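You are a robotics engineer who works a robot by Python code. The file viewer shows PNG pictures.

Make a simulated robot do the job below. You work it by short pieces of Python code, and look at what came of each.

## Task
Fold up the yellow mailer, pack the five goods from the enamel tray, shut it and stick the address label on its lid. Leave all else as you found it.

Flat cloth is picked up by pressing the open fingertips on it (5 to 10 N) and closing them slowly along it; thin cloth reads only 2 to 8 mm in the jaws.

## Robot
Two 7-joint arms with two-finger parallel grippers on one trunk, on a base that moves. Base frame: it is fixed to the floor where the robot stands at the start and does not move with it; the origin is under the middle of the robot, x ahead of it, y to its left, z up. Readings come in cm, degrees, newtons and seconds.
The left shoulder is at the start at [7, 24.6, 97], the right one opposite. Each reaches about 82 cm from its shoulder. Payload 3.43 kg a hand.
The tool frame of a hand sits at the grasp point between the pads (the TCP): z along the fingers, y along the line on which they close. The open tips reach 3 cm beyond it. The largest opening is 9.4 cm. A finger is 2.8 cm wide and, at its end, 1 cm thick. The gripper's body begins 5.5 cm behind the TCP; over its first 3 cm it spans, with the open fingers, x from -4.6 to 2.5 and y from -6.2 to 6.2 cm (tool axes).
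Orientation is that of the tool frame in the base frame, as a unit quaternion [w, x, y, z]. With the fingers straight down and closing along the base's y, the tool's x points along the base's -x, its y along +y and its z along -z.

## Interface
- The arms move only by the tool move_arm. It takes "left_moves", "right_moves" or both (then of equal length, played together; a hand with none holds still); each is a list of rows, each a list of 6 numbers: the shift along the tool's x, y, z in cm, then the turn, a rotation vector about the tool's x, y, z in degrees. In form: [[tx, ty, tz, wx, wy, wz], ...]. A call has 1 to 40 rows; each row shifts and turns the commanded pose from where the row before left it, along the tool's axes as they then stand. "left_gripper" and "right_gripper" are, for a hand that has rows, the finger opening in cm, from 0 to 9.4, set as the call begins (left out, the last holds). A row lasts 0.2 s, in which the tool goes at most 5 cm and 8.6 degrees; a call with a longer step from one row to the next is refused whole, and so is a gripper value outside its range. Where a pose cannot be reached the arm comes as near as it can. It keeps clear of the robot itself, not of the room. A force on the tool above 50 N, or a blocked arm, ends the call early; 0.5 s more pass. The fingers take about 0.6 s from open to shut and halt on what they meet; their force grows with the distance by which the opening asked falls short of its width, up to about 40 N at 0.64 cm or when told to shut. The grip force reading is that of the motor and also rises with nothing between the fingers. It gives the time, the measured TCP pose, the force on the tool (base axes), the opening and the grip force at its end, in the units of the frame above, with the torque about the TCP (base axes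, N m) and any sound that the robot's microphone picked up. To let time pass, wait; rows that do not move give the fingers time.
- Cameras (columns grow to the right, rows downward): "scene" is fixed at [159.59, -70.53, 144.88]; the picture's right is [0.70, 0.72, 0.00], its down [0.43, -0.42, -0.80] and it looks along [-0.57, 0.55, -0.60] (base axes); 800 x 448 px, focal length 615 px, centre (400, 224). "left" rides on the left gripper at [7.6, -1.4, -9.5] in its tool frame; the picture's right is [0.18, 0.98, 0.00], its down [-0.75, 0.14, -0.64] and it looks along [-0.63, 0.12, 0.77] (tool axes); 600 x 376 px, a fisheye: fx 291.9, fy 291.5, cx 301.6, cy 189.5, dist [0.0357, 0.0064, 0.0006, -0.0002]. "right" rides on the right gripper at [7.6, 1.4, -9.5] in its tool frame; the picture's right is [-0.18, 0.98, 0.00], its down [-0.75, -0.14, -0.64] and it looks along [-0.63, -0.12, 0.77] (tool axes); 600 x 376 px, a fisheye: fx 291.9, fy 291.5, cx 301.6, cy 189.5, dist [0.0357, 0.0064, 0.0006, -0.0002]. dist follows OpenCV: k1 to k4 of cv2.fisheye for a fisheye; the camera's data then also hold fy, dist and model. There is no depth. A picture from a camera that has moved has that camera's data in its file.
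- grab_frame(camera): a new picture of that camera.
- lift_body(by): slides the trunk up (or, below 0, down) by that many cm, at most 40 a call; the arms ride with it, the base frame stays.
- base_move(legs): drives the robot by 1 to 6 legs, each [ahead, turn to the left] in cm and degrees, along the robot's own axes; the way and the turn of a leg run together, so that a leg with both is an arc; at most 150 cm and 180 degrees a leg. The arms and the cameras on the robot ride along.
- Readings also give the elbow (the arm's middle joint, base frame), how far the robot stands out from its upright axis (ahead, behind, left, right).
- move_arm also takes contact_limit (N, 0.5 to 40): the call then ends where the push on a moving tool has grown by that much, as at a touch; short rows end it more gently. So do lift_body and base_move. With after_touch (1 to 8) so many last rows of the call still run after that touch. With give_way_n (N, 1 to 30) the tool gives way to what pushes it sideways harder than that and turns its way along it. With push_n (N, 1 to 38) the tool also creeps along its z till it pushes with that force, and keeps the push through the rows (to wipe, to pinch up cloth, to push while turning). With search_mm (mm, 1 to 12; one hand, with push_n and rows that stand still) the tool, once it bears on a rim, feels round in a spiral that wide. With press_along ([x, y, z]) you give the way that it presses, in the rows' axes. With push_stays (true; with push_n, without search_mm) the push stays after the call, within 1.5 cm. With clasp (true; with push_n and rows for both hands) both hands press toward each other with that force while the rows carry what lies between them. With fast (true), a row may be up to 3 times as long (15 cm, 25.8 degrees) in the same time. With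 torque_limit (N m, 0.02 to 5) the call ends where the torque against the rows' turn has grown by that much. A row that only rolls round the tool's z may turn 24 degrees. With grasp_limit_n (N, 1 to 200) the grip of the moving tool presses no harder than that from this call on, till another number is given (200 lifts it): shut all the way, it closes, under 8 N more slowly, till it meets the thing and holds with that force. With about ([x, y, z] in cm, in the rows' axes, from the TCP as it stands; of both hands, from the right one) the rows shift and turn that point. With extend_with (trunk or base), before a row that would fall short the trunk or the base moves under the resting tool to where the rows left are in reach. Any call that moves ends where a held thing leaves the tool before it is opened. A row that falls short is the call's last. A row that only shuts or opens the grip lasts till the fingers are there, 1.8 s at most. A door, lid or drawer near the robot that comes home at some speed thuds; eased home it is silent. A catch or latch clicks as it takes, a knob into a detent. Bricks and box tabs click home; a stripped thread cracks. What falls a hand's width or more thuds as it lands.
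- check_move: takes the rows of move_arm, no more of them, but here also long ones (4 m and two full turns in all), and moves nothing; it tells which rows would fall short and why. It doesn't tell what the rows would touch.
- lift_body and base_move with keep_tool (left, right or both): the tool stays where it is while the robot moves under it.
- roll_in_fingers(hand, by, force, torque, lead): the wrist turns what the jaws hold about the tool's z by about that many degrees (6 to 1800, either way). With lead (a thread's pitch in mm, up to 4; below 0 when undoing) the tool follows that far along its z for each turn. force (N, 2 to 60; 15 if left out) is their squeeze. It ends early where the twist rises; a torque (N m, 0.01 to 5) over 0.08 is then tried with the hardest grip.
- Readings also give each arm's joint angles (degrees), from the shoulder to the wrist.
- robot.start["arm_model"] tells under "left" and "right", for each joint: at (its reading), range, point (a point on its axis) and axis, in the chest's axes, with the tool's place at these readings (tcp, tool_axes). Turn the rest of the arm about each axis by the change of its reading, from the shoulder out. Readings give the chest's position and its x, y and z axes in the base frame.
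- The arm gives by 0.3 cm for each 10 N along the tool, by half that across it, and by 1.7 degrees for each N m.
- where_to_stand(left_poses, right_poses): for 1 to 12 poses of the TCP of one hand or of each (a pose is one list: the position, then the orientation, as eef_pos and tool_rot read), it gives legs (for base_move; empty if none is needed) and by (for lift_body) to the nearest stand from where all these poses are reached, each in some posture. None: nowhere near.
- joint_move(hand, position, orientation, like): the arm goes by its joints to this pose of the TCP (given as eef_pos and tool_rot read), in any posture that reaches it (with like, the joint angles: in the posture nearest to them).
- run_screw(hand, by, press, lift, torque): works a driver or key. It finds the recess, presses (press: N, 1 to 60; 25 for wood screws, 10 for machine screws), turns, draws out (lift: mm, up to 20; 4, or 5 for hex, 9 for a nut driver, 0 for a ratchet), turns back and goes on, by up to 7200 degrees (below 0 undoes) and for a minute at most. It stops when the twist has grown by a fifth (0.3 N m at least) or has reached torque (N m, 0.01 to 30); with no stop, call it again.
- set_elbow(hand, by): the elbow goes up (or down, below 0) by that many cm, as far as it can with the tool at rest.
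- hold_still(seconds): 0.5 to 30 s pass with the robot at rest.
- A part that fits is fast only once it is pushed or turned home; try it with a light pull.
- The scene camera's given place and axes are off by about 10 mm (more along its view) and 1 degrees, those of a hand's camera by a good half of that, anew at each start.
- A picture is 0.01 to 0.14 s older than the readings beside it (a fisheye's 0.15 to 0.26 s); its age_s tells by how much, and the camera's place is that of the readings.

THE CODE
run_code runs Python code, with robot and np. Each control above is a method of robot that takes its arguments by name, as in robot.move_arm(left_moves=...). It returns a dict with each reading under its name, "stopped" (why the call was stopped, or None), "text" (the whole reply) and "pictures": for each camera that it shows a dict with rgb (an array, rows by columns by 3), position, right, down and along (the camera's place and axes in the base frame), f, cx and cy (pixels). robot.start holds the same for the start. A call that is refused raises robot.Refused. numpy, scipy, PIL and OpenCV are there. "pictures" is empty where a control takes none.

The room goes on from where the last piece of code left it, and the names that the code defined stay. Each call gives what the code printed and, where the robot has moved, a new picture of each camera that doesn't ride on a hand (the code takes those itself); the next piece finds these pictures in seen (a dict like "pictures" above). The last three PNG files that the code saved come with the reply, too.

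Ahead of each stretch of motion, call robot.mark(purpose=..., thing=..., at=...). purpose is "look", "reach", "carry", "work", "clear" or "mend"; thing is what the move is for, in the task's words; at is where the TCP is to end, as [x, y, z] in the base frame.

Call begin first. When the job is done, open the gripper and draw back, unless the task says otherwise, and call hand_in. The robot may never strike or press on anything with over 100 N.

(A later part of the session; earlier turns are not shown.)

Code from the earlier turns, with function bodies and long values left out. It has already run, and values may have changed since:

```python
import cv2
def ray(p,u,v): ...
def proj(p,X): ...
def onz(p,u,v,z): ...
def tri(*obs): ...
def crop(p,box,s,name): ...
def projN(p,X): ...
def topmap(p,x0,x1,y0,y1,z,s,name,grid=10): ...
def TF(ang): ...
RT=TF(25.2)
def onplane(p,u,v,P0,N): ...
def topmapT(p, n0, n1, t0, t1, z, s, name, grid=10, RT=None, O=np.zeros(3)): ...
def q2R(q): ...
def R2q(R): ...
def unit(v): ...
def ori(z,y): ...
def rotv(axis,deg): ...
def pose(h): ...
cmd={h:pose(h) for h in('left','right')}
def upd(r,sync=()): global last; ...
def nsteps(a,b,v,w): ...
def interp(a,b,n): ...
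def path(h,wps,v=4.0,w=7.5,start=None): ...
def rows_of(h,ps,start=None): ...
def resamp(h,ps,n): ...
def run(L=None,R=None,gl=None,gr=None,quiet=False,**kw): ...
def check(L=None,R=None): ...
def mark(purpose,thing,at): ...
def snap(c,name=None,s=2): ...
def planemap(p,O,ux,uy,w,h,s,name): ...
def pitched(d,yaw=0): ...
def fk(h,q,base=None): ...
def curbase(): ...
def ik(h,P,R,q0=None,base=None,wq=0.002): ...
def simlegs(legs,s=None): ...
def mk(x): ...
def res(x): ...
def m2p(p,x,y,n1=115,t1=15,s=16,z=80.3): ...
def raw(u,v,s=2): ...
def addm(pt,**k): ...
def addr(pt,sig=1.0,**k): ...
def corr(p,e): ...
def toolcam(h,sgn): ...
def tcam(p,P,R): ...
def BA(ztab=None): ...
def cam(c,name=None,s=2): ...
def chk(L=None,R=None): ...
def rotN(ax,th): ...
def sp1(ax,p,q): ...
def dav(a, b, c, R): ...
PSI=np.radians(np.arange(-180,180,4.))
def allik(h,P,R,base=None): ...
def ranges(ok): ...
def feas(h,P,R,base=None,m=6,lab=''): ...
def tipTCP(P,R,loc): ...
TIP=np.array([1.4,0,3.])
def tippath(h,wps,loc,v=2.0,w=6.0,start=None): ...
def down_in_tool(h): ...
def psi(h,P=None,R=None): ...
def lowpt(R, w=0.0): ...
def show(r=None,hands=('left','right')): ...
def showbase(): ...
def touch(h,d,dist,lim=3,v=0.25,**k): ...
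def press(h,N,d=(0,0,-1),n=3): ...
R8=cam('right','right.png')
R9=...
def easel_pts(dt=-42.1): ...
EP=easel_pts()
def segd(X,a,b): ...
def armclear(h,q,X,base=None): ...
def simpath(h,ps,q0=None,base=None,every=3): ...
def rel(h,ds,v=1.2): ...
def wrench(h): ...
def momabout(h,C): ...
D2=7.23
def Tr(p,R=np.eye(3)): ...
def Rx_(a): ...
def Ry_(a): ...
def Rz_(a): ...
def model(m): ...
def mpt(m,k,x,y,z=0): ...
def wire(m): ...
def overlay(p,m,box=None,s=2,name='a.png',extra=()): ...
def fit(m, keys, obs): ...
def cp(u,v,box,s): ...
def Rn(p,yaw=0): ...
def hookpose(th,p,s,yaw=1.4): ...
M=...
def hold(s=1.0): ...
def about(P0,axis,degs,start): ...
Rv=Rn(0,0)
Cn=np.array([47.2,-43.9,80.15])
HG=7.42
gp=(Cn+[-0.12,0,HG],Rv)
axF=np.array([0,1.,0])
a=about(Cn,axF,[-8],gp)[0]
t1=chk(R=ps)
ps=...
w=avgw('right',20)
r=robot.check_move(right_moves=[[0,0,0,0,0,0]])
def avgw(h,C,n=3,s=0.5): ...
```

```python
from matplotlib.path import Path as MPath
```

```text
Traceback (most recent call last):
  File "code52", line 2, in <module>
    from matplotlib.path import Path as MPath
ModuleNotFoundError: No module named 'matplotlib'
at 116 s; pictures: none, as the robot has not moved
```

```python
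def hboxes(h,w):
    cy=1.5 if h=='right' else -1.5; B={}
    for s,nm in((1,'+'),(-1,'-')):
        B['tip'+nm]=([0,s*(w/2+.5),1.55],[1.4,.5,1.45]); B['fin'+nm]=([0,s*(w/2+.68),-2.7],[1.4,.93,2.8])
    B['body']=([0,0,-8],[2.5,6.2,2.5]); B['bump']=([-3.5,0,-7.5],[1.1,2,2]); B['ring']=([0,0,-12.3],[3.4,3.4,1.8]); B['wrist']=([0,0,-19],[4.6,4.6,5])
    B['cam']=([8.4,cy,-10.5],[1.8,1.6,1.8]); B['brk']=([5,cy/2,-11.6],[2,.8,1])
    return {k:(np.array(c,float),np.array(e,float)) for k,(c,e) in B.items()}
_samp={}
def panel_pts(m,skip=()):
    out={}
    for k,(T,poly) in model(m).items():
        if k in skip: continue
        if k not in _samp:
            pl=np.array(poly,'f4'); g=[(x,y) for x in np.arange(pl[:,0].min(),pl[:,0].max(),.5) for y in np.arange(pl[:,1].min(),pl[:,1].max(),.5) if cv2.pointPolygonTest(pl,(float(x),float(y)),False)>=0]
            for a,b in zip(pl,np.roll(pl,-1,0)): g+=[tuple(a+(b-a)*s) for s in np.linspace(0,1,int(np.linalg.norm(b-a)/.3)+2)]
            _samp[k]=np.c_[np.array(g),np.full(len(g),-.1)]
        out[k]=_samp[k]@T[:3,:3].T+T[:3,3]
    return out
def sdbox(X,c,e):
    q=abs(X-c)-e; return np.linalg.norm(np.maximum(q,0),axis=1)+np.minimum(q.max(1),0)
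SG=np.array([[a,b,c] for a in(1,0,-1) for b in(1,0,-1) for c in(1,0,-1)])
def hand_pts(h,ps,w):
    return {k:(c+SG*e)@ps[1].T+ps[0] for k,(c,e) in hboxes(h,w).items()}
def floor_h(X):
    z=np.where((X[:,0]>45.2)&(X[:,0]<101),80.,0); tr=(X[:,1]>-11)&(X[:,1]<11)&(X[:,0]>48)&(X[:,0]<87.5)
    return np.where(tr,np.where(X[:,1]>-8,83.,82.),z)
def clear(h,ps,w,m,thr=0.8,skip=(),other=None):
    out=[]
    B=hboxes(h,w); pp=panel_pts(m,skip); pp['easel']=EP
    if other: pp['OTHER']=np.concatenate(list(hand_pts(*other).values()))
    for k,X in pp.items():
        Xl=(X-ps[0])@ps[1]
        for b,(c,e) in B.items():
            d=sdbox(Xl,c,e).min()
            if d<(thr if k not in('easel','OTHER') else 2.5): out.append((d-0.1,b+'|'+k))
    for b,X in hand_pts(h,ps,w).items():
        d=(X[:,2]-floor_h(X)).min()
        if d<thr: out.append((d,b+'|table'))
    return ' '.join('%s:%.1f'%(k,d) for d,k in sorted(out))
def Rside(tilt,yaw):  # left hand pointing right; tilt below level, yaw + away from the robot
    return Rz_(yaw)@ori([0,-np.cos(np.radians(tilt)),-np.sin(np.radians(tilt))],[-1,0,0])
def lidpush(m,th,phi,rr,v,tilt,yaw):
    mm=dict(m,B=th,lid=phi-th); T=model(mm)['lid'][0]; R=Rside(tilt,yaw); nrm=T[:3,2]
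    Pc=(T@[rr,v,-0.2,1])[:3]; TCP=Pc-R[:,2]*3
    # back off along the lid's normal until the fingers just touch lid or wing
    pp=panel_pts(mm); X=np.concatenate([pp[k] for k in('lid','wL','B')]); B=hboxes('left',0)
    for d in np.arange(0,5,0.05):
        Xl=(X-(TCP-nrm*d))@R
        if min(sdbox(Xl,*B[b]).min() for b in('tip+','tip-','fin+','fin-'))>0.05: break
    return (TCP-nrm*d,R),mm
M.update(F=85.)
hold_pose=(tipTCP(mpt(M,'base',-2.5,3.5),pitched(18),TIP),pitched(18))
print('hold',clear('right',hold_pose,8.4,M))
plan=[(18,18,2.2,11.2,30,0),(25,25,2.0,11,29,-3),(35,35,1.8,10.8,27,-7),(45,45,1.7,10.6,25,-11),(55,55,1.5,10.2,23,-15),(65,65,1.4,9.7,21,-17),(78,78,1.3,9.2,20,-18),(90,90,1.3,8.9,20,-18),(105,105,1.3,8.8,20,-16),(120,108,1.3,8.8,20,-14),(135,106,1.3,8.8,20,-14),(145,103,1.3,8.8,20,-14)]
for a in plan:
    ps,mm=lidpush(M,*a); print(a[0],ps[0],clear('left',ps,0,mm,other=('right',hold_pose,8.4)),'|| R',clear('right',hold_pose,8.4,mm,skip=('base',)))
```

```text
hold tip+|base:0.1 tip-|base:0.1 tip+|table:0.2 tip-|table:0.2
18 [ 71.46 -27.15  81.17] tip+|table:-1.5 tip-|table:-1.5 fin+|table:-0.1 fin-|table:-0.1 bump|table:-0.1 fin-|wL:-0.0 fin+|wL:0.0 tip+|wL:0.6 || R tip+|table:0.2 tip-|table:0.2
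25 [ 71.34 -27.33  82.38] tip+|table:-0.3 tip-|table:-0.3 fin+|wL:-0.0 fin-|wL:-0.0 tip+|wL:0.5 body|wL:0.5 || R tip+|table:0.2 tip-|table:0.2
35 [ 71.04 -27.5   83.91] fin+|wL:-0.0 fin-|wL:0.2 body|wL:0.5 tip+|wL:0.6 || R tip+|table:0.2 tip-|table:0.2
45 [ 70.44 -27.68  85.46] fin+|wL:-0.0 body|wL:0.6 fin-|wL:0.6 tip+|wL:0.7 || R tip+|table:0.2 tip-|table:0.2
55 [ 69.21 -28.08  86.93] fin+|wL:-0.0 tip+|wL:0.5 body|wL:0.6 tip+|lid:0.6 || R tip+|table:0.2 tip-|table:0.2
65 [ 67.7  -28.57  88.09] fin+|wL:-0.0 tip+|lid:0.2 tip+|wL:0.2 body|wL:0.5 || R tip+|table:0.2 tip-|table:0.2
78 [ 65.63 -29.07  89.04] tip+|lid:-0.0 fin+|wL:0.1 tip+|wL:0.2 body|wL:0.4 tip+|B:0.6 || R tip+|table:0.2 tip-|table:0.2
90 [ 63.73 -29.37  89.53] tip+|lid:-0.0 tip+|B:0.3 fin+|wL:0.3 body|wL:0.4 tip+|wL:0.4 || R tip+|table:0.2 tip-|table:0.2
105 [ 61.4  -29.44  89.55] tip+|lid:-0.0 tip+|wL:0.1 tip+|B:0.1 fin+|wL:0.3 body|wL:0.5 || R tip+|table:0.2 tip-|table:0.2
120 [ 59.58 -29.41  88.91] tip+|lid:-0.0 tip+|wL:0.1 tip+|B:0.2 fin+|wL:0.2 body|wL:0.5 || R tip+|table:0.2 tip-|table:0.2
135 [ 58.19 -29.41  87.77] tip+|lid:-0.0 tip+|B:0.1 tip+|wL:0.1 fin+|wL:0.2 body|wL:0.4 || R tip+|table:0.2 tip-|table:0.2 bump|lid:0.3 wrist|lid:0.6 wrist|tuck:0.6
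145 [ 57.43 -29.41  86.78] tip+|lid:-0.0 tip+|B:0.0 tip+|wL:0.1 fin+|wL:0.2 body|wL:0.3 tip-|B:0.6 tip+|eBL:0.6 tip+|OTHER:2.2 || R bump|lid:-0.4 tip+|table:0.2 tip-|table:0.2 wrist|lid:0.3 wrist|tuck:0.3
at 116 s; pictures: none, as the robot has not moved
```

```python
for z in (5,10,15,20,25): print(z,'rear',onz(R8,*raw(1090,122),z)@RT,onz(R8,*raw(1052,170),z)@RT,'front',onz(R9,*raw(947,115),z)@RT,onz(R9,*raw(1041,237),z)@RT)
print('plinth',onz(R9,*raw(857,150),0)@RT)
def rolled(m,rol,tax=-60.):
    c=np.array([m['n'],m['t'],m['z']]); a=np.array([m['n'],tax,80.1]); c=a+Rx_(rol)@(c-a)
    return dict(m,rol=rol,t=c[1],z=c[2])
def inpanel(m,k,P,R):
    T=model(m)[k][0]; return (T@np.r_[P,1])[:3],T[:3,:3]@R
def topanel(m,k,ps):
    T=model(m)[k][0]; return T[:3,:3].T@(ps[0]-T[:3,3]),T[:3,:3].T@ps[1]
M.update(F=90.)
gF=topanel(M,'F',cmd['right']); print(gF)
gW=(np.array([5.3,12.0,-0.1]),ori([0,-1,0],[0,0,1])); print(gW[1][:,0])
seq=[(13,0,0),(13,8,8),(13,16,16),(12.5,24,24),(11.5,32,32),(10,40,40),(8,48,48),(6,56,56),(4,64,64),(2,72,72),(0.5,80,80),(0,90,88),(0,105,94),(0,120,98),(0,132,100),(0,142,100)]
def chain(a,F=90.):
    mm=rolled(dict(M,B=a[1],lid=a[2]-a[1],F=F),a[0]); return mm,inpanel(mm,'lid',*gW),inpanel(mm,'F',*gF)
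for a in seq:
    mm,pl,pr=chain(a); print(a,pl[0],clear('left',pl,0.7,mm,skip=('wL','lid'),other=('right',pr,0.2)),'|',clear('left',pl,3,mm,thr=0.5),'|| R',clear('right',pr,0.2,mm,skip=('F',)))
for base in [(10.2,-41.6,1.6,108),(15,-41.6,1.6,112)]:
    for a in seq[::3]:
        mm,pl,pr=chain(a); feas('left',*pl,base,lab=str(a))
    feas('right',*chain(seq[0])[2],base,lab='R'); feas('right',*chain(seq[-1])[2],base,lab='R')
print(psi('left'),psi('right'))
```

```text
5 rear [-21.62 -21.7    5.  ] [-14.73 -12.39   5.  ] front [ 35.02 -27.19   5.  ] [ 18.44 -10.56   5.  ]
10 rear [-17.35 -23.35  10.  ] [-10.84 -14.56  10.  ] front [ 35.06 -28.55  10.  ] [ 19.42 -12.87  10.  ]
15 rear [-13.08 -25.    15.  ] [ -6.95 -16.73  15.  ] front [ 35.1  -29.92  15.  ] [ 20.41 -15.18  15.  ]
20 rear [ -8.81 -26.65  20.  ] [ -3.06 -18.9   20.  ] front [ 35.15 -31.28  20.  ] [ 21.39 -17.49  20.  ]
25 rear [ -4.54 -28.31  25.  ] [  0.83 -21.06  25.  ] front [ 35.19 -32.65  25.  ] [ 22.37 -19.79  25.  ]
plinth [ 48.85 -18.59   0.  ]
(array([ 7.47,  2.95, -0.07]), array([[-0.,  0., -1.],
       [ 1.,  0.,  0.],
       [ 0., -1., -0.]]))
[ 1.  0. -0.]
(13, 0, 0) [ 73.91 -29.75  87.08]  |  || R 
(13, 8, 8) [ 73.8  -30.13  88.75]  |  || R 
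(13, 16, 16) [ 73.46 -30.51  90.39]  |  || R 
(12.5, 24, 24) [ 72.89 -30.77  91.71]  |  || R 
(11.5, 32, 32) [ 72.09 -30.88  92.69]  |  || R 
(10, 40, 40) [ 71.1 -30.8  93.3]  |  || R 
(8, 48, 48) [ 69.91 -30.53  93.51]  |  || R 
(6, 56, 56) [ 68.57 -30.19  93.53]  |  || R 
(4, 64, 64) [ 67.09 -29.8   93.35]  |  || R 
(2, 72, 72) [ 65.51 -29.38  92.94]  |  || R 
(0.5, 80, 80) [ 63.84 -29.06  92.57]  |  || R 
(0, 90, 88) [ 61.89 -28.95  92.49]  |  || R 
(0, 105, 94) [ 59.53 -28.95  92.26]  |  || R 
(0, 120, 98) [ 57.47 -28.95  91.52]  |  || R 
(0, 132, 100) [ 56.1  -28.95  90.64]  |  || R 
(0, 142, 100) [ 55.27 -28.95  89.75]  |  || R body|lid:0.4 body|tuck:0.5
(13, 0, 0)  | b2 psi -140..-124,-60..24,76..136 q[67, 27, 107, 44, 125, 87, -33] | b3 psi -140..-124,96..136 q[59, 23, 129, 44, -22, -93, -154]
(12.5, 24, 24)  | b2 psi -40..28,80..132 q[69, 32, 107, 56, 127, 81, -48] | b3 psi -36..76 q[107, 11, 13, 56, 91, -95, 149]
(8, 48, 48)  | b2 psi -32..36,84..128 q[63, 38, 114, 69, 128, 77, -68] | b3 psi -32..124 q[106, 28, 36, 69, 63, -81, 122]
(2, 72, 72)  | b2 psi -4..40,92..124 q[54, 46, 119, 81, 135, 73, -94] | b3 psi -24..124 q[90, 47, 66, 81, 36, -71, 101]
(0, 105, 94)  | b2 psi -28..0,92..116 q[47, 56, 120, 96, 141, 67, -118] | b3 psi -24..116 q[87, 57, 69, 96, 31, -65, 74]
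(0, 142, 100)  | b2 psi -28..20,92..112 q[122, 4, -7, 104, -137, 118, 147] | b3 psi -24..112 q[90, 61, 59, 104, 34, -63, 59]
R  | b2 psi 20..136 q[69, 40, 113, 127, 46, 115, 137] | b3 psi 4..136 q[104, 43, 79, 127, -57, -83, 18]
R  | b2 psi 8..124 q[74, 29, 102, 120, 36, 124, 136] | b3 psi 0..124 q[87, 30, 90, 120, -57, -110, 36]
(13, 0, 0)  | b2 psi -40..32,80..132 q[58, 36, 109, 61, 127, 78, -30] | b3 psi -16..48,104..132 q[47, 30, 132, 61, -27, -86, -155]
(12.5, 24, 24)  | b2 psi -32..36,80..128 q[60, 40, 110, 71, 128, 73, -46] | b3 psi -32..88 q[110, 16, 15, 71, 86, -87, 135]
(8, 48, 48)  | b2 psi -28..40,84..124 q[57, 46, 112, 81, 133, 70, -70] | b3 psi -28..124 q[103, 37, 42, 81, 53, -72, 114]
(2, 72, 72)  | b2 psi 12..44,92..120 q[47, 52, 117, 90, 139, 68, -99] | b3 psi -24..120 q[82, 54, 71, 90, 29, -66, 96]
(0, 105, 94)  | b2 psi -28..16,92..112 q[119, 1, -9, 103, -137, 122, 149] | b3 psi -24..112 q[87, 61, 60, 103, 33, -63, 63]
(0, 142, 100)  | b2 psi -28..32,92..108 q[117, 5, -6, 109, -137, 116, 138] | b3 psi -28..108 q[83, 65, 59, 109, 31, -60, 51]
R  | b2 psi 20..52,60..140 q[55, 40, 116, 136, 32, 119, 138] | b3 psi 4..140 q[97, 44, 79, 136, -68, -82, 27]
R  | b2 psi 8..28,76..128 q[63, 29, 102, 127, 23, 129, 138] | b3 psi 4..128 q[80, 30, 88, 127, -66, -109, 44]
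(np.int64(3), 60) (np.int64(3), 44)
at 116 s; pictures: none, as the robot has not moved
```

```python
mark('reach','lid of the yellow mailer',chain(seq[0])[1][0])
upd(robot.base_move(legs=[[6,0]],keep_tool='both')); show(); showbase()
upd(robot.lift_body(by=-6,keep_tool='both')); show(); showbase(); print(psi('left'),psi('right'))
q,mg,elb=allik('left',*chain(seq[0])[1])
for k in range(42,66,3): print(round(np.degrees(PSI[k])),np.round(q[3,k]),np.round(elb[k]))
```

```text
t=117.8 stopped: 
  left p [ 73.14 -16.88  90.4 ] z [ 0.15 -0.83 -0.54] y [-0.99 -0.13 -0.08] F [-0.63  0.3  -0.3 ] M [-0.   -0.01 -0.06] w 0.0 g 31.3 err [ 0.14  0.12 -0.6 ] q [93, 51, 53, 74, 11, -60, 82]
  right p [ 46.91 -43.71  87.55] z [ 0.  0. -1.] y [-1.  0. -0.] F [ 0.49 -0.12 -1.  ] M [ 0.05 -0.03  0.  ] w 0.23 g 40.7 err [-0.17  0.19 -0.12] q [122, 5, 44, 126, -70, -45, 27]
  base [ 16.07 -41.18] 1.6 chest z 118.92 out [61.6, 27.2, 53.1, 32.5]
t=119.2 stopped: 
  left p [ 73.17 -16.84  90.42] z [ 0.15 -0.83 -0.54] y [-0.99 -0.13 -0.08] F [ 0.57  0.28 -0.7 ] M [-0.03  0.    0.  ] w 0.0 g 31.0 err [ 0.17  0.16 -0.58] q [102, 54, 51, 80, 8, -61, 90]
  right p [ 46.96 -43.7   87.6 ] z [ 0.  0. -1.] y [-1.  0. -0.] F [ 0.09 -0.04 -0.1 ] M [ 0.04  0.02 -0.01] w 0.23 g 40.3 err [-0.12  0.2  -0.07] q [129, 11, 50, 129, -59, -52, 22]
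  base [ 16.06 -41.18] 1.6 chest z 113.13 out [61.6, 27.2, 54.2, 35.5]
(np.int64(3), 64) (np.int64(3), 44)
-12 [ 101.   -3.  -11.   64.  123. -108.  161.] [ 52. -16. 116.]
0 [ 102.    4.   -1.   64.  108. -100.  158.] [ 51. -14. 116.]
12 [101.  11.   9.  64.  94. -93. 157.] [ 51. -11. 116.]
24 [100.  18.  19.  64.  81. -86. 157.] [ 50.  -8. 115.]
36 [ 96.  24.  30.  64.  67. -80. 159.] [ 49.  -5. 114.]
48 [ 92.  29.  42.  64.  52. -76. 163.] [ 48.  -3. 112.]
60 [ 86.  34.  55.  64.  38. -73. 168.] [ 47.  -2. 110.]
72 [ 79.  37.  69.  64.  24. -71. 174.] [ 46.  -1. 107.]
at 119 s; pictures: scene
```

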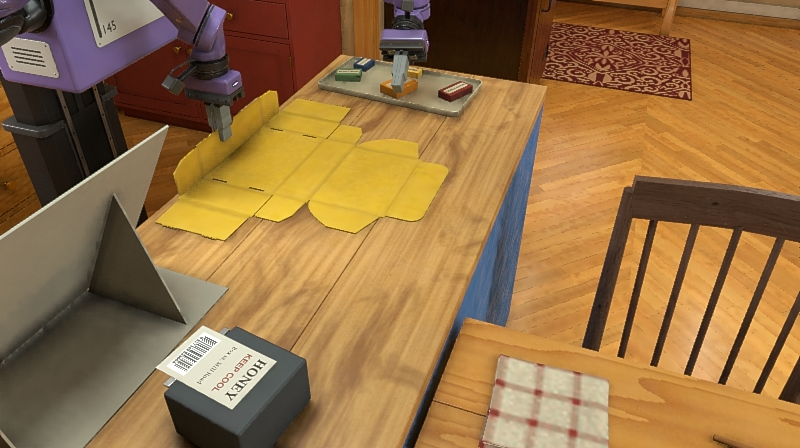

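```python
def resync(h):
    P,R=pose(h); cmd[h]=(P,R)
resync('left')
mm,pl,pr=chain(seq[0])
preL=(pl[0]-pl[1][:,2]*9+[0,0,0.0],pl[1])
psL=path('left',[preL]); psR=[chain((r_,0,0))[2] for r_ in np.linspace(1,13,len(psL))]
for a,b,r_ in zip(psL,psR,np.linspace(1,13,len(psL))): print(clear('left',a,3,chain((r_,0,0))[0],thr=1.5),end=';')
print(); t1=check(L=psL,R=psR)['text']; t2=chk(L=psL+[pl]+[chain(a)[1] for a in seq[1:]]); print(t2)
if 'every' in t1 and 'every' in t2:
    run(L=psL,R=psR,gl=3.2); print(psi('left'))
    Lx=cam('left'); overlay(Lx,mm,None,2,'b.png'); S=cam('scene'); overlay(S,mm,(130,30,500,270),4,'a.png')
```

```text
;;;;;;;;;;;;;
every row is in reach
every row is in reach
t=122.4 stopped: 
  left p [ 73.94 -20.95  89.08] z [ 0.   -0.97 -0.23] y [ 0.   -0.23  0.97] F [ 0.23 -0.44  0.6 ] M [ 0.03  0.02 -0.01] w 3.19 g 0.2 err [ 0.03  0.03 -0.03] q [92, 39, 46, 62, 46, -86, 172]
  right p [ 46.93 -45.79  91.06] z [-0.    0.22 -0.97] y [-1. -0.  0.] F [-0.16 -0.81  1.  ] M [-0.2   0.    0.01] w 0.23 g 40.1 err [-0.15  0.23 -0.04] q [132, 29, 48, 138, -63, -46, 14]
(np.int64(3), 52)
at 122 s; pictures: scene, b.png, a.png
```

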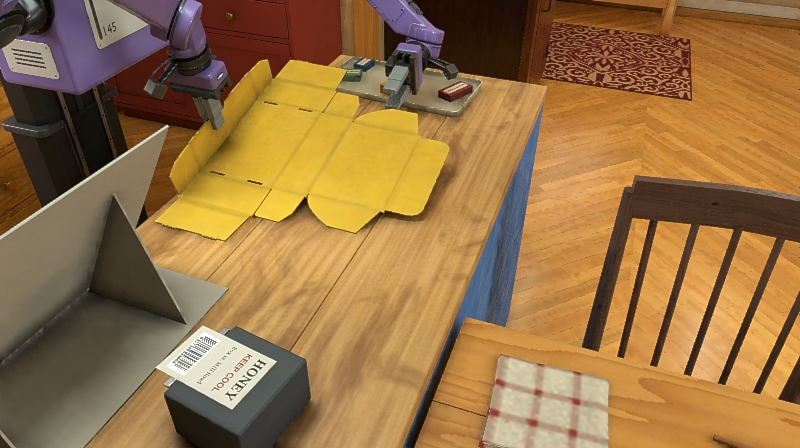

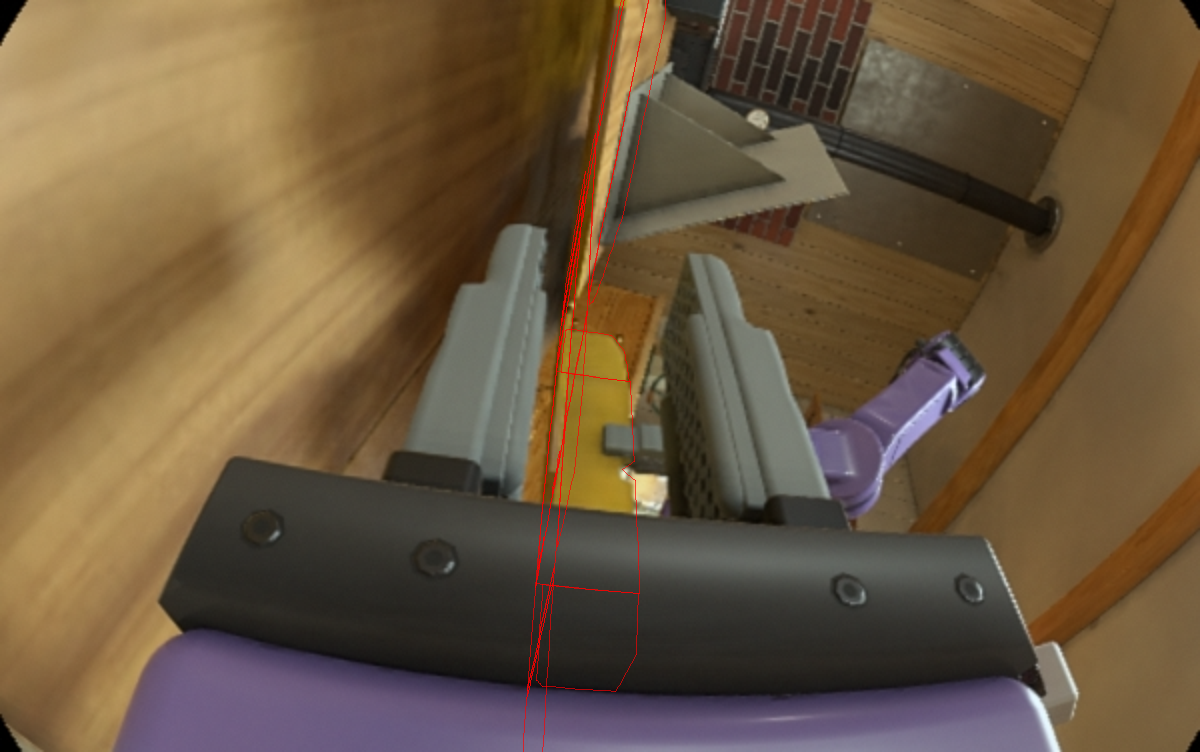

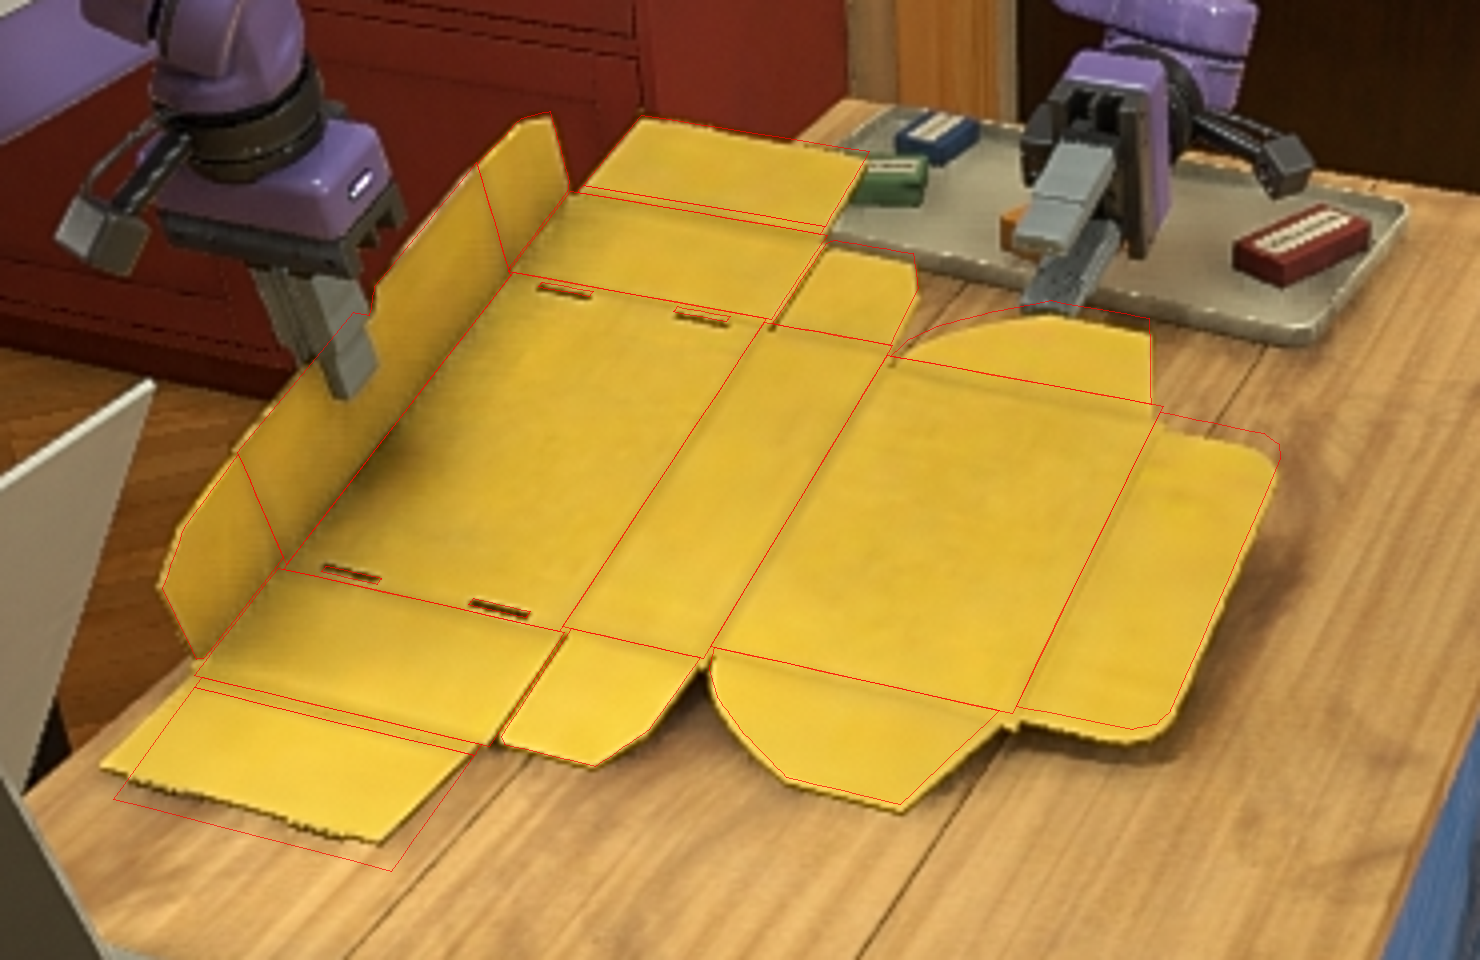

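```python
off=-pl[1][:,1]*0.85
ps=path('left',[(preL[0]+off+pl[1][:,2]*2,pl[1]),(pl[0]+off,pl[1])],v=2.5)
run(L=ps,quiet=True); show()
Lx=cam('left'); overlay(Lx,mm,None,2,'b.png'); S=cam('scene'); overlay(S,mm,(130,30,500,270),4,'a.png')
```

```text
t=124.5 stopped: 
  left p [ 73.92 -29.52  86.16] z [-0.   -0.97 -0.23] y [-0.   -0.23  0.97] F [-0.31 -0.19  0.3 ] M [ 0.01 -0.03 -0.02] w 3.19 g 0.1 err [ 0.01  0.03 -0.1 ] q [89, 31, 47, 64, 47, -75, 164]
  right p [ 46.94 -45.81  91.04] z [-0.    0.22 -0.97] y [-1. -0.  0.] F [ 0.04  0.31 -0.2 ] M [-0.18 -0.04 -0.01] w 0.23 g 39.5 err [-0.14  0.21 -0.06] q [132, 29, 48, 138, -63, -46, 14]
at 124 s; pictures: scene, b.png, a.png
```

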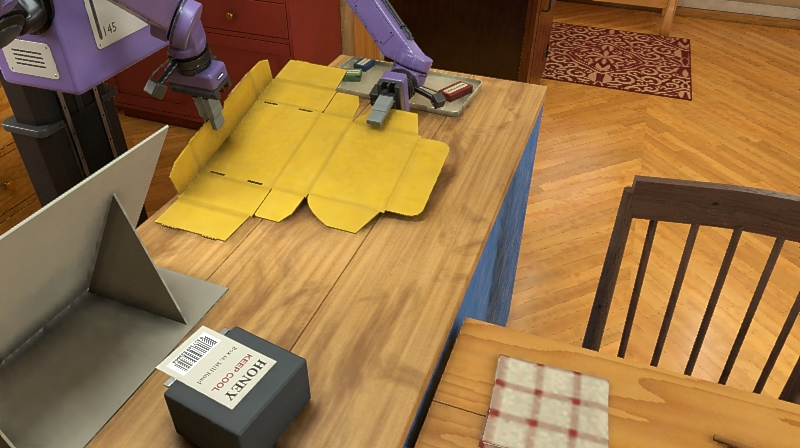

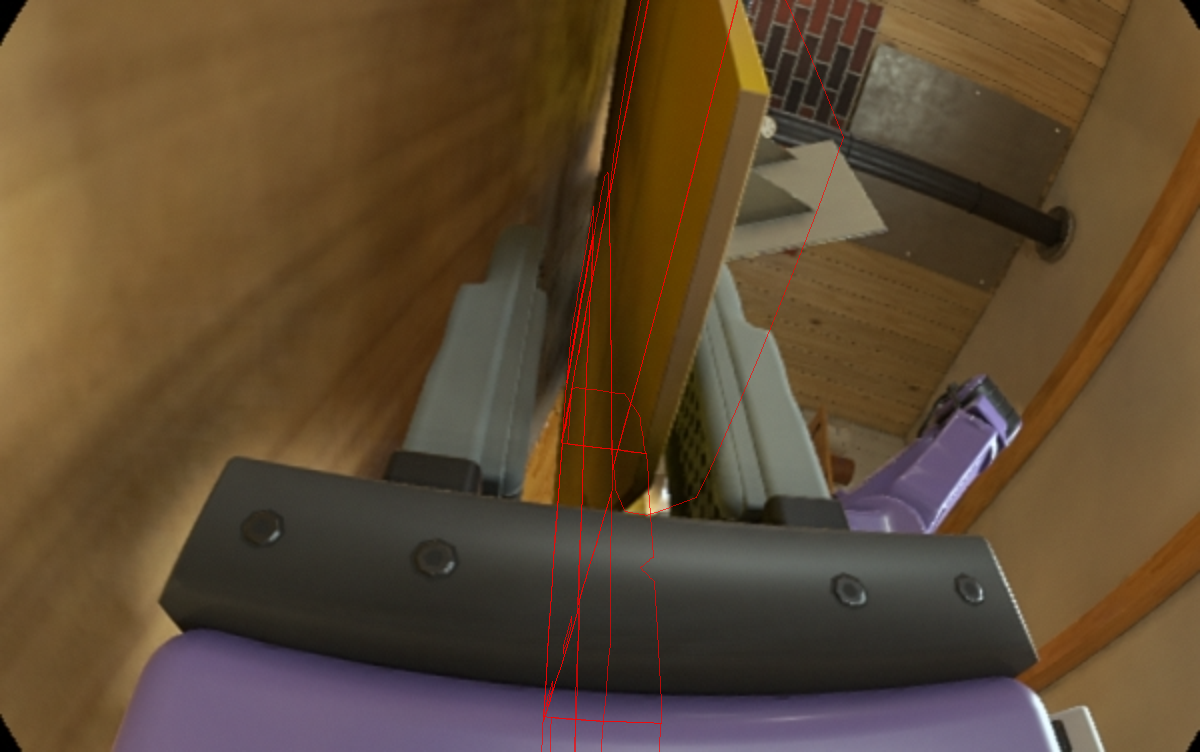

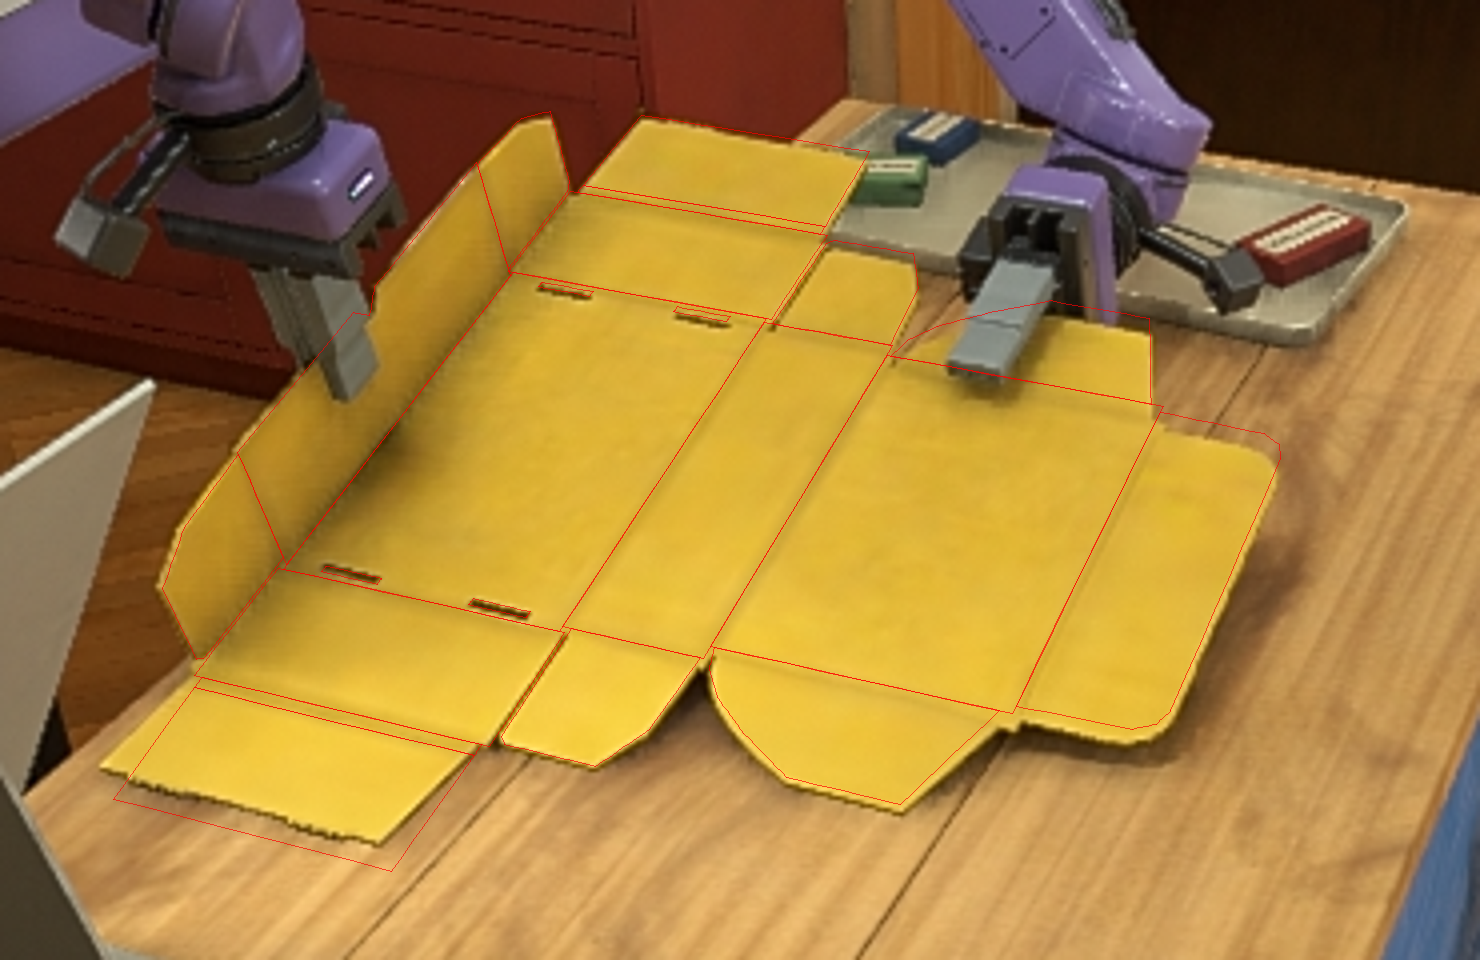

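```python
run(L=[cmd['left']]*2,gl=0,grasp_limit_n=200)
mark('work','back wall of the yellow mailer',chain(seq[-1])[1][0])
sq=[(13,4,4),(13,10,10),(13,17,17),(12.5,24,24),(11.5,32,32),(10,40,40),(8,48,48),(6,56,56),(6,56,56),(6,56,56)]
offs=[0.6,0.3,0.1]+[0]*7
psL=[(chain(a)[1][0]+off*o,chain(a)[1][1]) for a,o in zip(sq,offs)]; psR=[chain(a)[2] for a in sq]
run(L=psL,R=psR,contact_limit=None) if False else run(L=psL,R=psR)
mm=chain(sq[-1])[0]; S=cam('scene'); overlay(S,mm,(130,0,500,270),4,'a.png'); overlay(cam('right'),mm,None,2,'b.png')
```

```text
t=125.4 stopped: 
  left p [ 73.9  -29.47  86.18] z [ 0.   -0.97 -0.23] y [ 0.   -0.23  0.97] F [ 0.02 -0.67  1.  ] M [-0.03  0.08  0.04] w 0.6 g 40.0 err [-0.01  0.09 -0.08] q [89, 31, 47, 64, 47, -75, 164]
  right p [ 46.91 -45.81  91.01] z [ 0.    0.22 -0.98] y [-1. -0. -0.] F [-0.43  0.97 -0.6 ] M [-0.33 -0.01  0.  ] w 0.23 g 39.9 err [-0.17  0.2  -0.09] q [133, 28, 48, 138, -64, -46, 14]
t=128.1 stopped: 
  left p [ 68.78 -30.2   93.8 ] z [-0.   -0.99 -0.1 ] y [-0.83 -0.06  0.55] F [5.43 3.08 1.4 ] M [-0.05 -0.08  0.05] w 0.6 g 39.4 err [ 0.21 -0.01  0.27] q [91, 48, 59, 86, 35, -65, 109]
  right p [ 46.71 -44.58  89.09] z [-0.01  0.11 -0.99] y [-1.   -0.    0.01] F [-5.25 -3.17 -2.4 ] M [-0.09  0.34  0.01] w 0.23 g 40.5 err [-0.37  0.2  -0.22] q [130, 19, 49, 134, -62, -49, 19]
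at 128 s; pictures: scene, a.png, b.png
```

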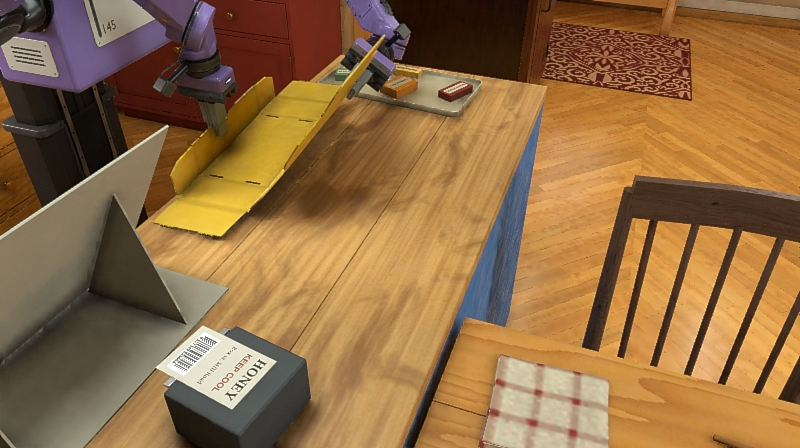

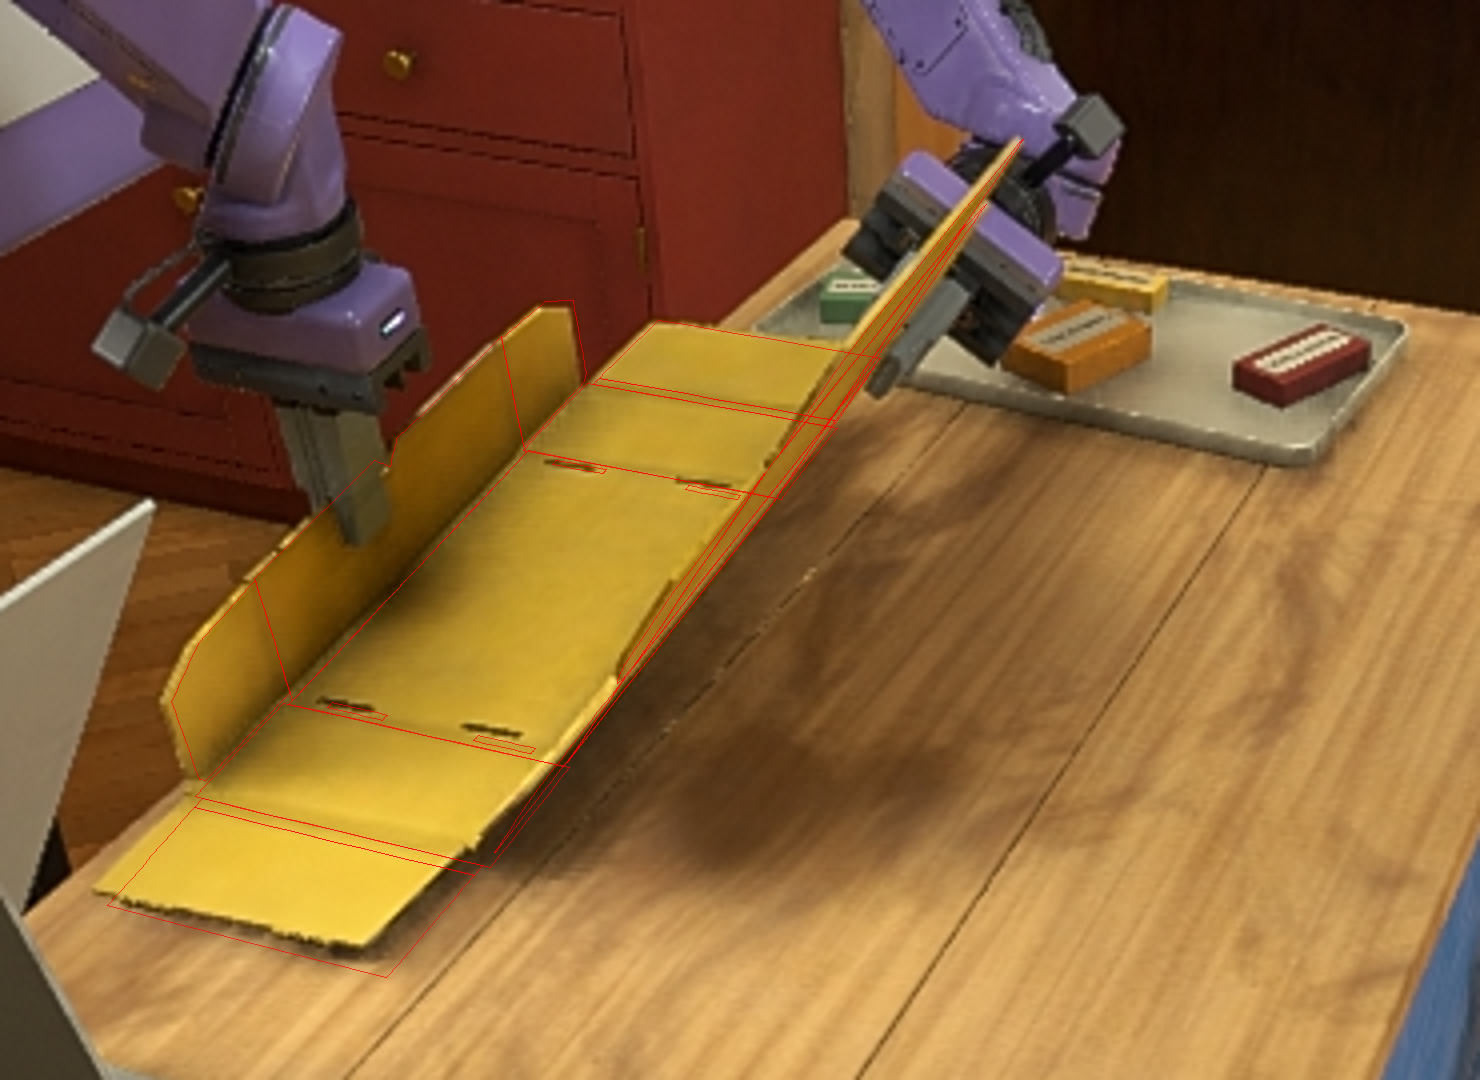

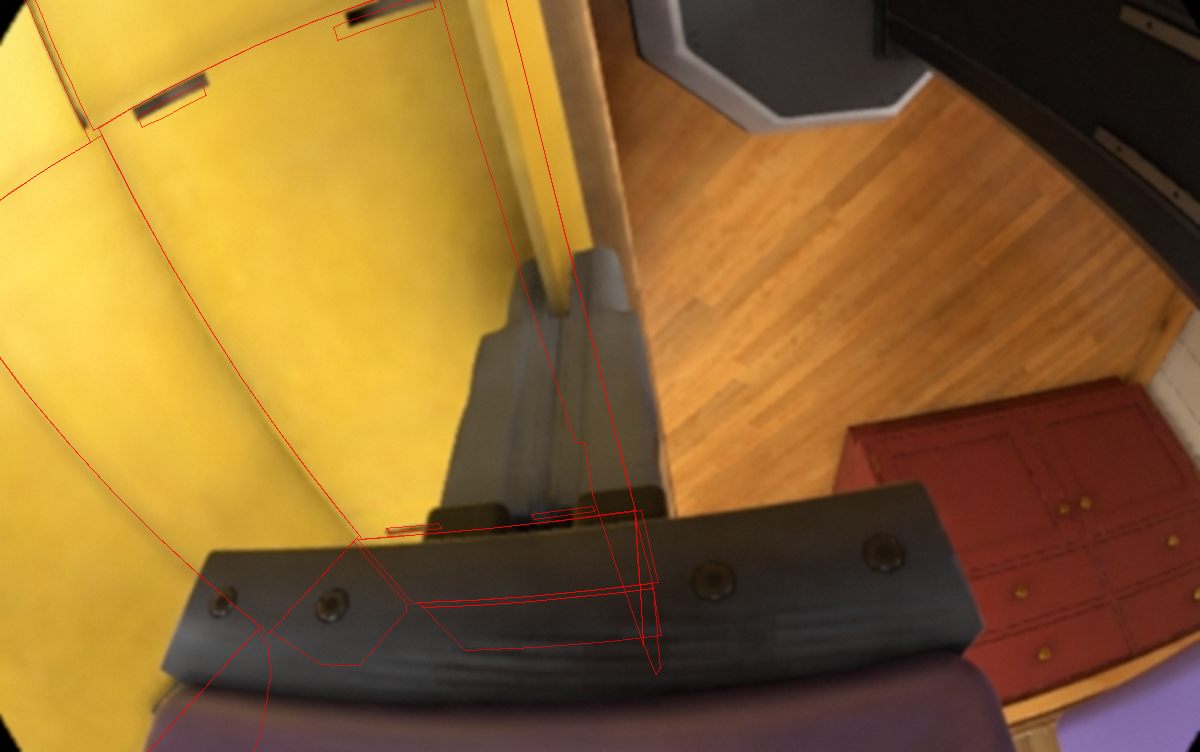

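```python
sq=[(4,64,64),(2,72,72),(0.5,80,80),(0,88,87),(0,97,91),(0,106,94),(0,115,96),(0,124,97),(0,132,97),(0,138,97),(0,142,97),(0,142,97),(0,142,97),(0,142,97)]
Fs=[90,90,90,90,89,88,87,86,85,85,85,85,85,85]
psL=[chain(a,F)[1] for a,F in zip(sq,Fs)]; psR=[chain(a,F)[2] for a,F in zip(sq,Fs)]
t1=check(L=psL,R=psR)['text']
if 'every' in t1:
    run(L=psL,R=psR)
    mm=chain(sq[-1],85)[0]; S=cam('scene'); overlay(S,mm,(130,0,500,270),4,'a.png'); overlay(cam('right'),mm,None,2,'b.png')
    Cb=mpt(M,'B',0,0); print('back crease',momabout('left',Cb),'lid crease',momabout('left',mpt(mm,'lid',0,0)))
```

```text
every row is in reach
t=131.0 stopped: 
  left p [ 55.55 -28.83  90.23] z [-0. -1. -0.] y [-0.99  0.   -0.15] F [ 2.49  4.58 10.2 ] M [ 0.09 -0.51  0.09] w 0.66 g 41.0 err [0.01 0.12 0.45] q [79, 66, 63, 111, 28, -58, 53]
  right p [ 46.   -43.93  87.53] z [ 0.08  0.01 -1.  ] y [-1.   -0.01 -0.08] F [-4.86 -2.58 -1.2 ] M [-0.08  0.32  0.33] w 0.23 g 39.5 err [-0.42 -0.03 -0.11] q [132, 8, 49, 133, -65, -48, 29]
back crease [ 0.87  0.36 -0.49] lid crease [ 1.07 -0.31 -0.24]
at 131 s; pictures: scene, a.png, b.png
```

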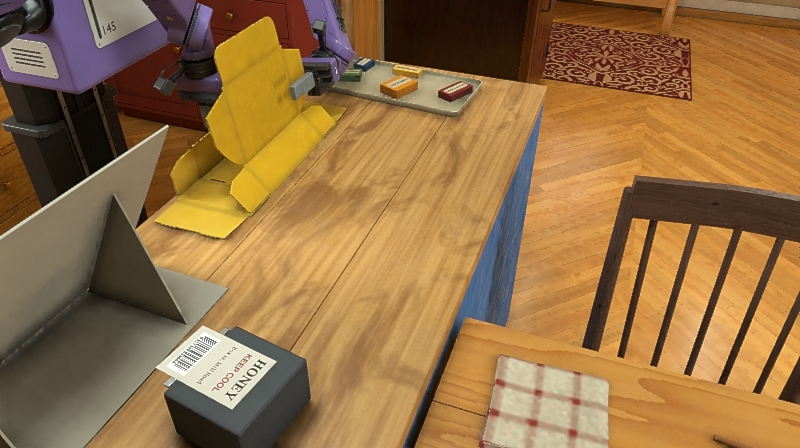

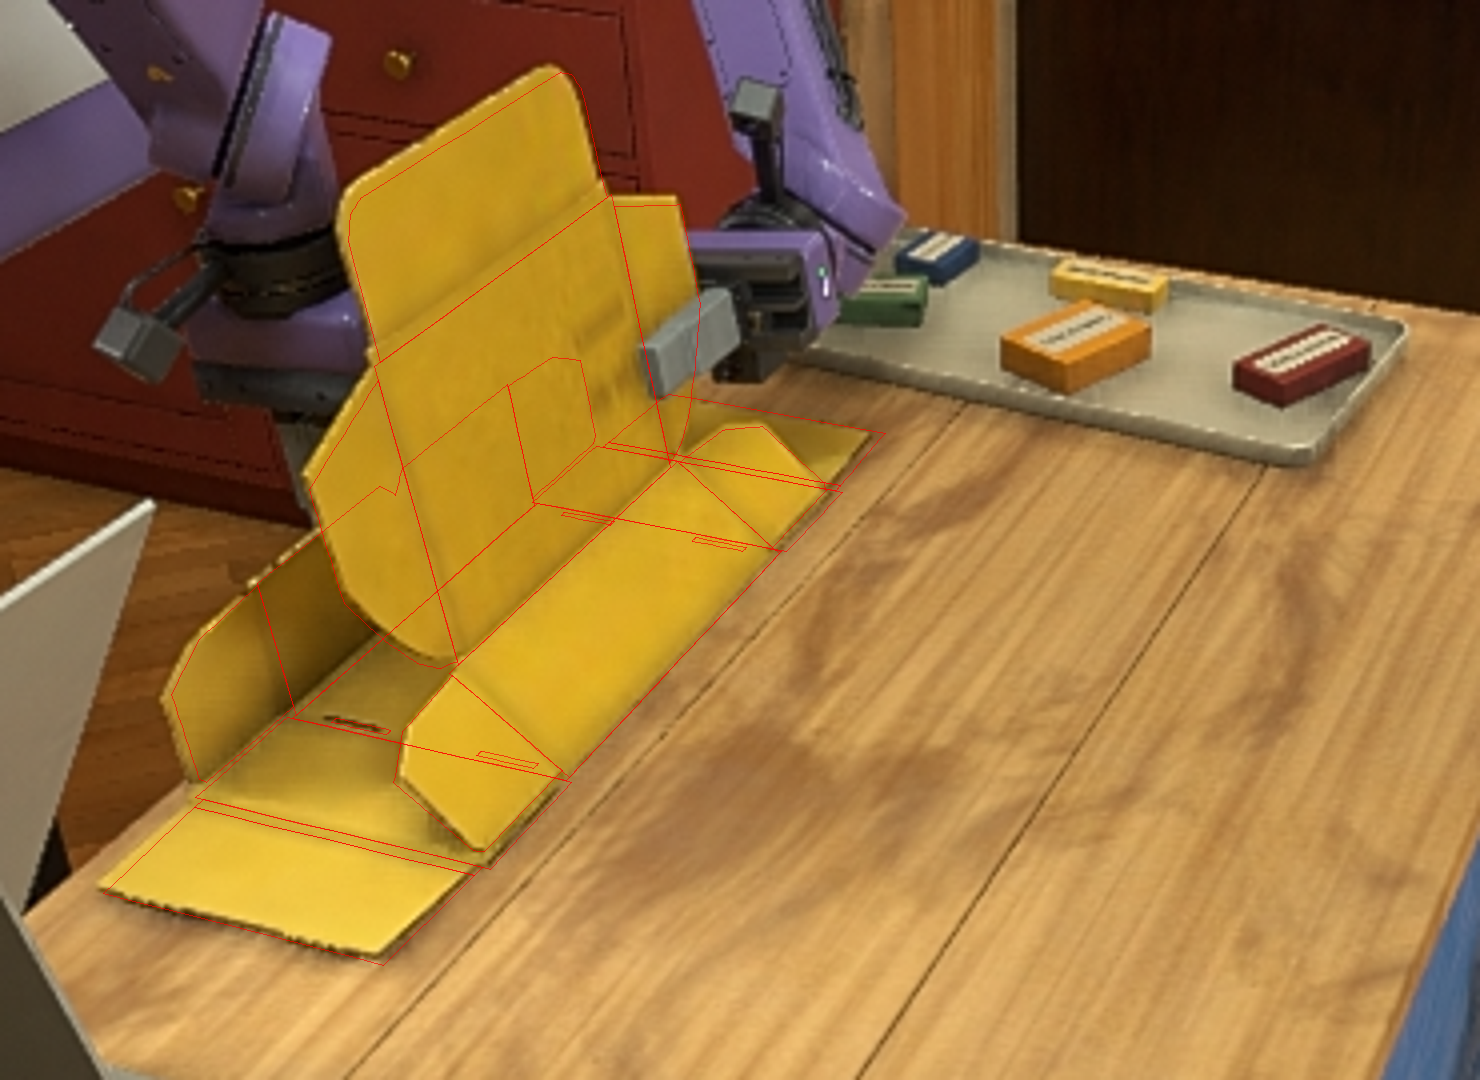

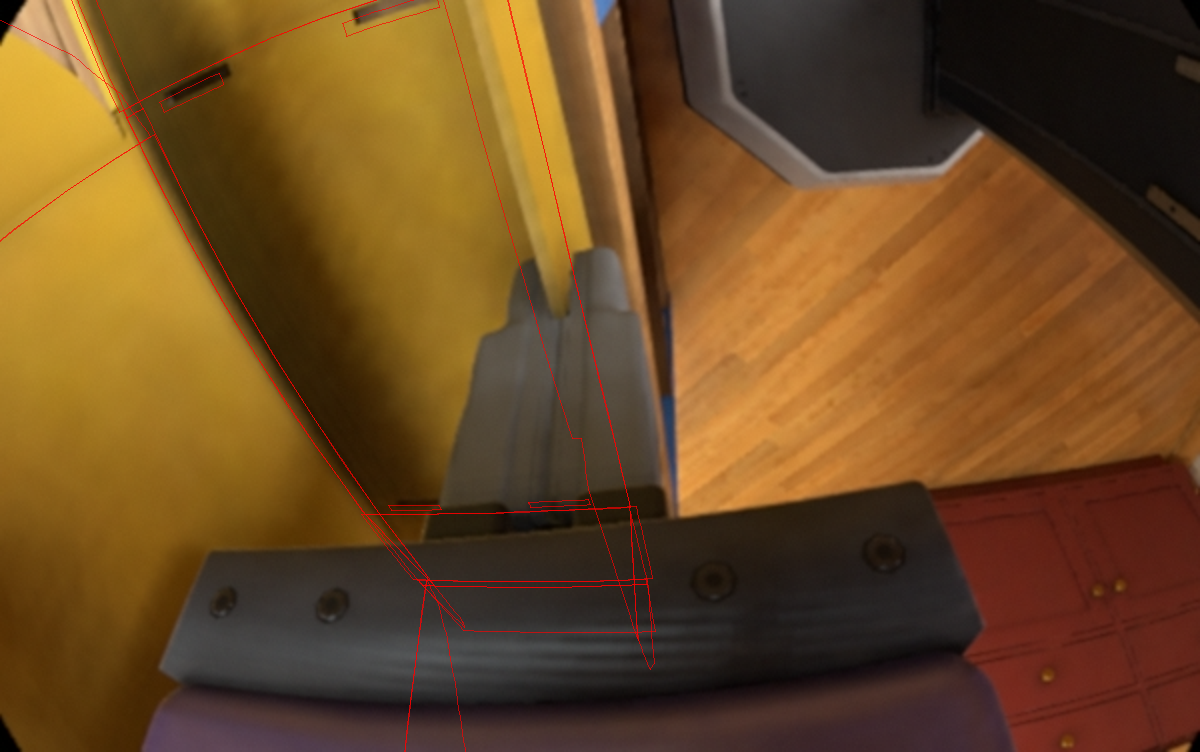

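```python
sq=[(0,136,96),(0,127,93),(0,117,89),(0,107,85),(0,97,81),(0,90,78)]+[(0,90,78)]*6
Fs=[85,86,87,88,89,90]+[90]*6
dL=np.array([0,0.15,0.15])
psL=[(chain(a,F)[1][0]+dL,chain(a,F)[1][1]) for a,F in zip(sq,Fs)]; psR=[chain(a,F)[2] for a,F in zip(sq,Fs)]
run(L=psL,R=psR)
mm=chain(sq[-1],90)[0]; S=cam('scene'); overlay(S,mm,(130,0,500,270),4,'a.png'); overlay(cam('left'),mm,None,2,'b.png')
Cb=mpt(M,'B',0,0); print('back crease',momabout('left',Cb),'lid crease',momabout('left',mpt(mm,'lid',0,0)),'front',momabout('right',mpt(mm,'F',0,0)))
```

```text
t=133.5 stopped: 
  left p [ 62.72 -28.71  92.58] z [-0. -1.  0.] y [-0.98  0.    0.2 ] F [-0.62 -2.03 -1.8 ] M [ 0.05  0.03 -0.03] w 0.63 g 40.3 err [-0.09  0.09  0.07] q [86, 58, 62, 98, 35, -65, 80]
  right p [ 46.97 -43.83  87.67] z [ 0.01  0.01 -1.  ] y [-1.   -0.   -0.01] F [0.06 1.08 0.3 ] M [-0.05 -0.08  0.21] w 0.23 g 39.9 err [-0.11  0.07  0.  ] q [129, 11, 50, 129, -59, -51, 22]
back crease [ 0.08 -0.02  0.02] lid crease [-0.06  0.02  0.02] front [-0.14 -0.07  0.21]
at 134 s; pictures: scene, a.png, b.png
```

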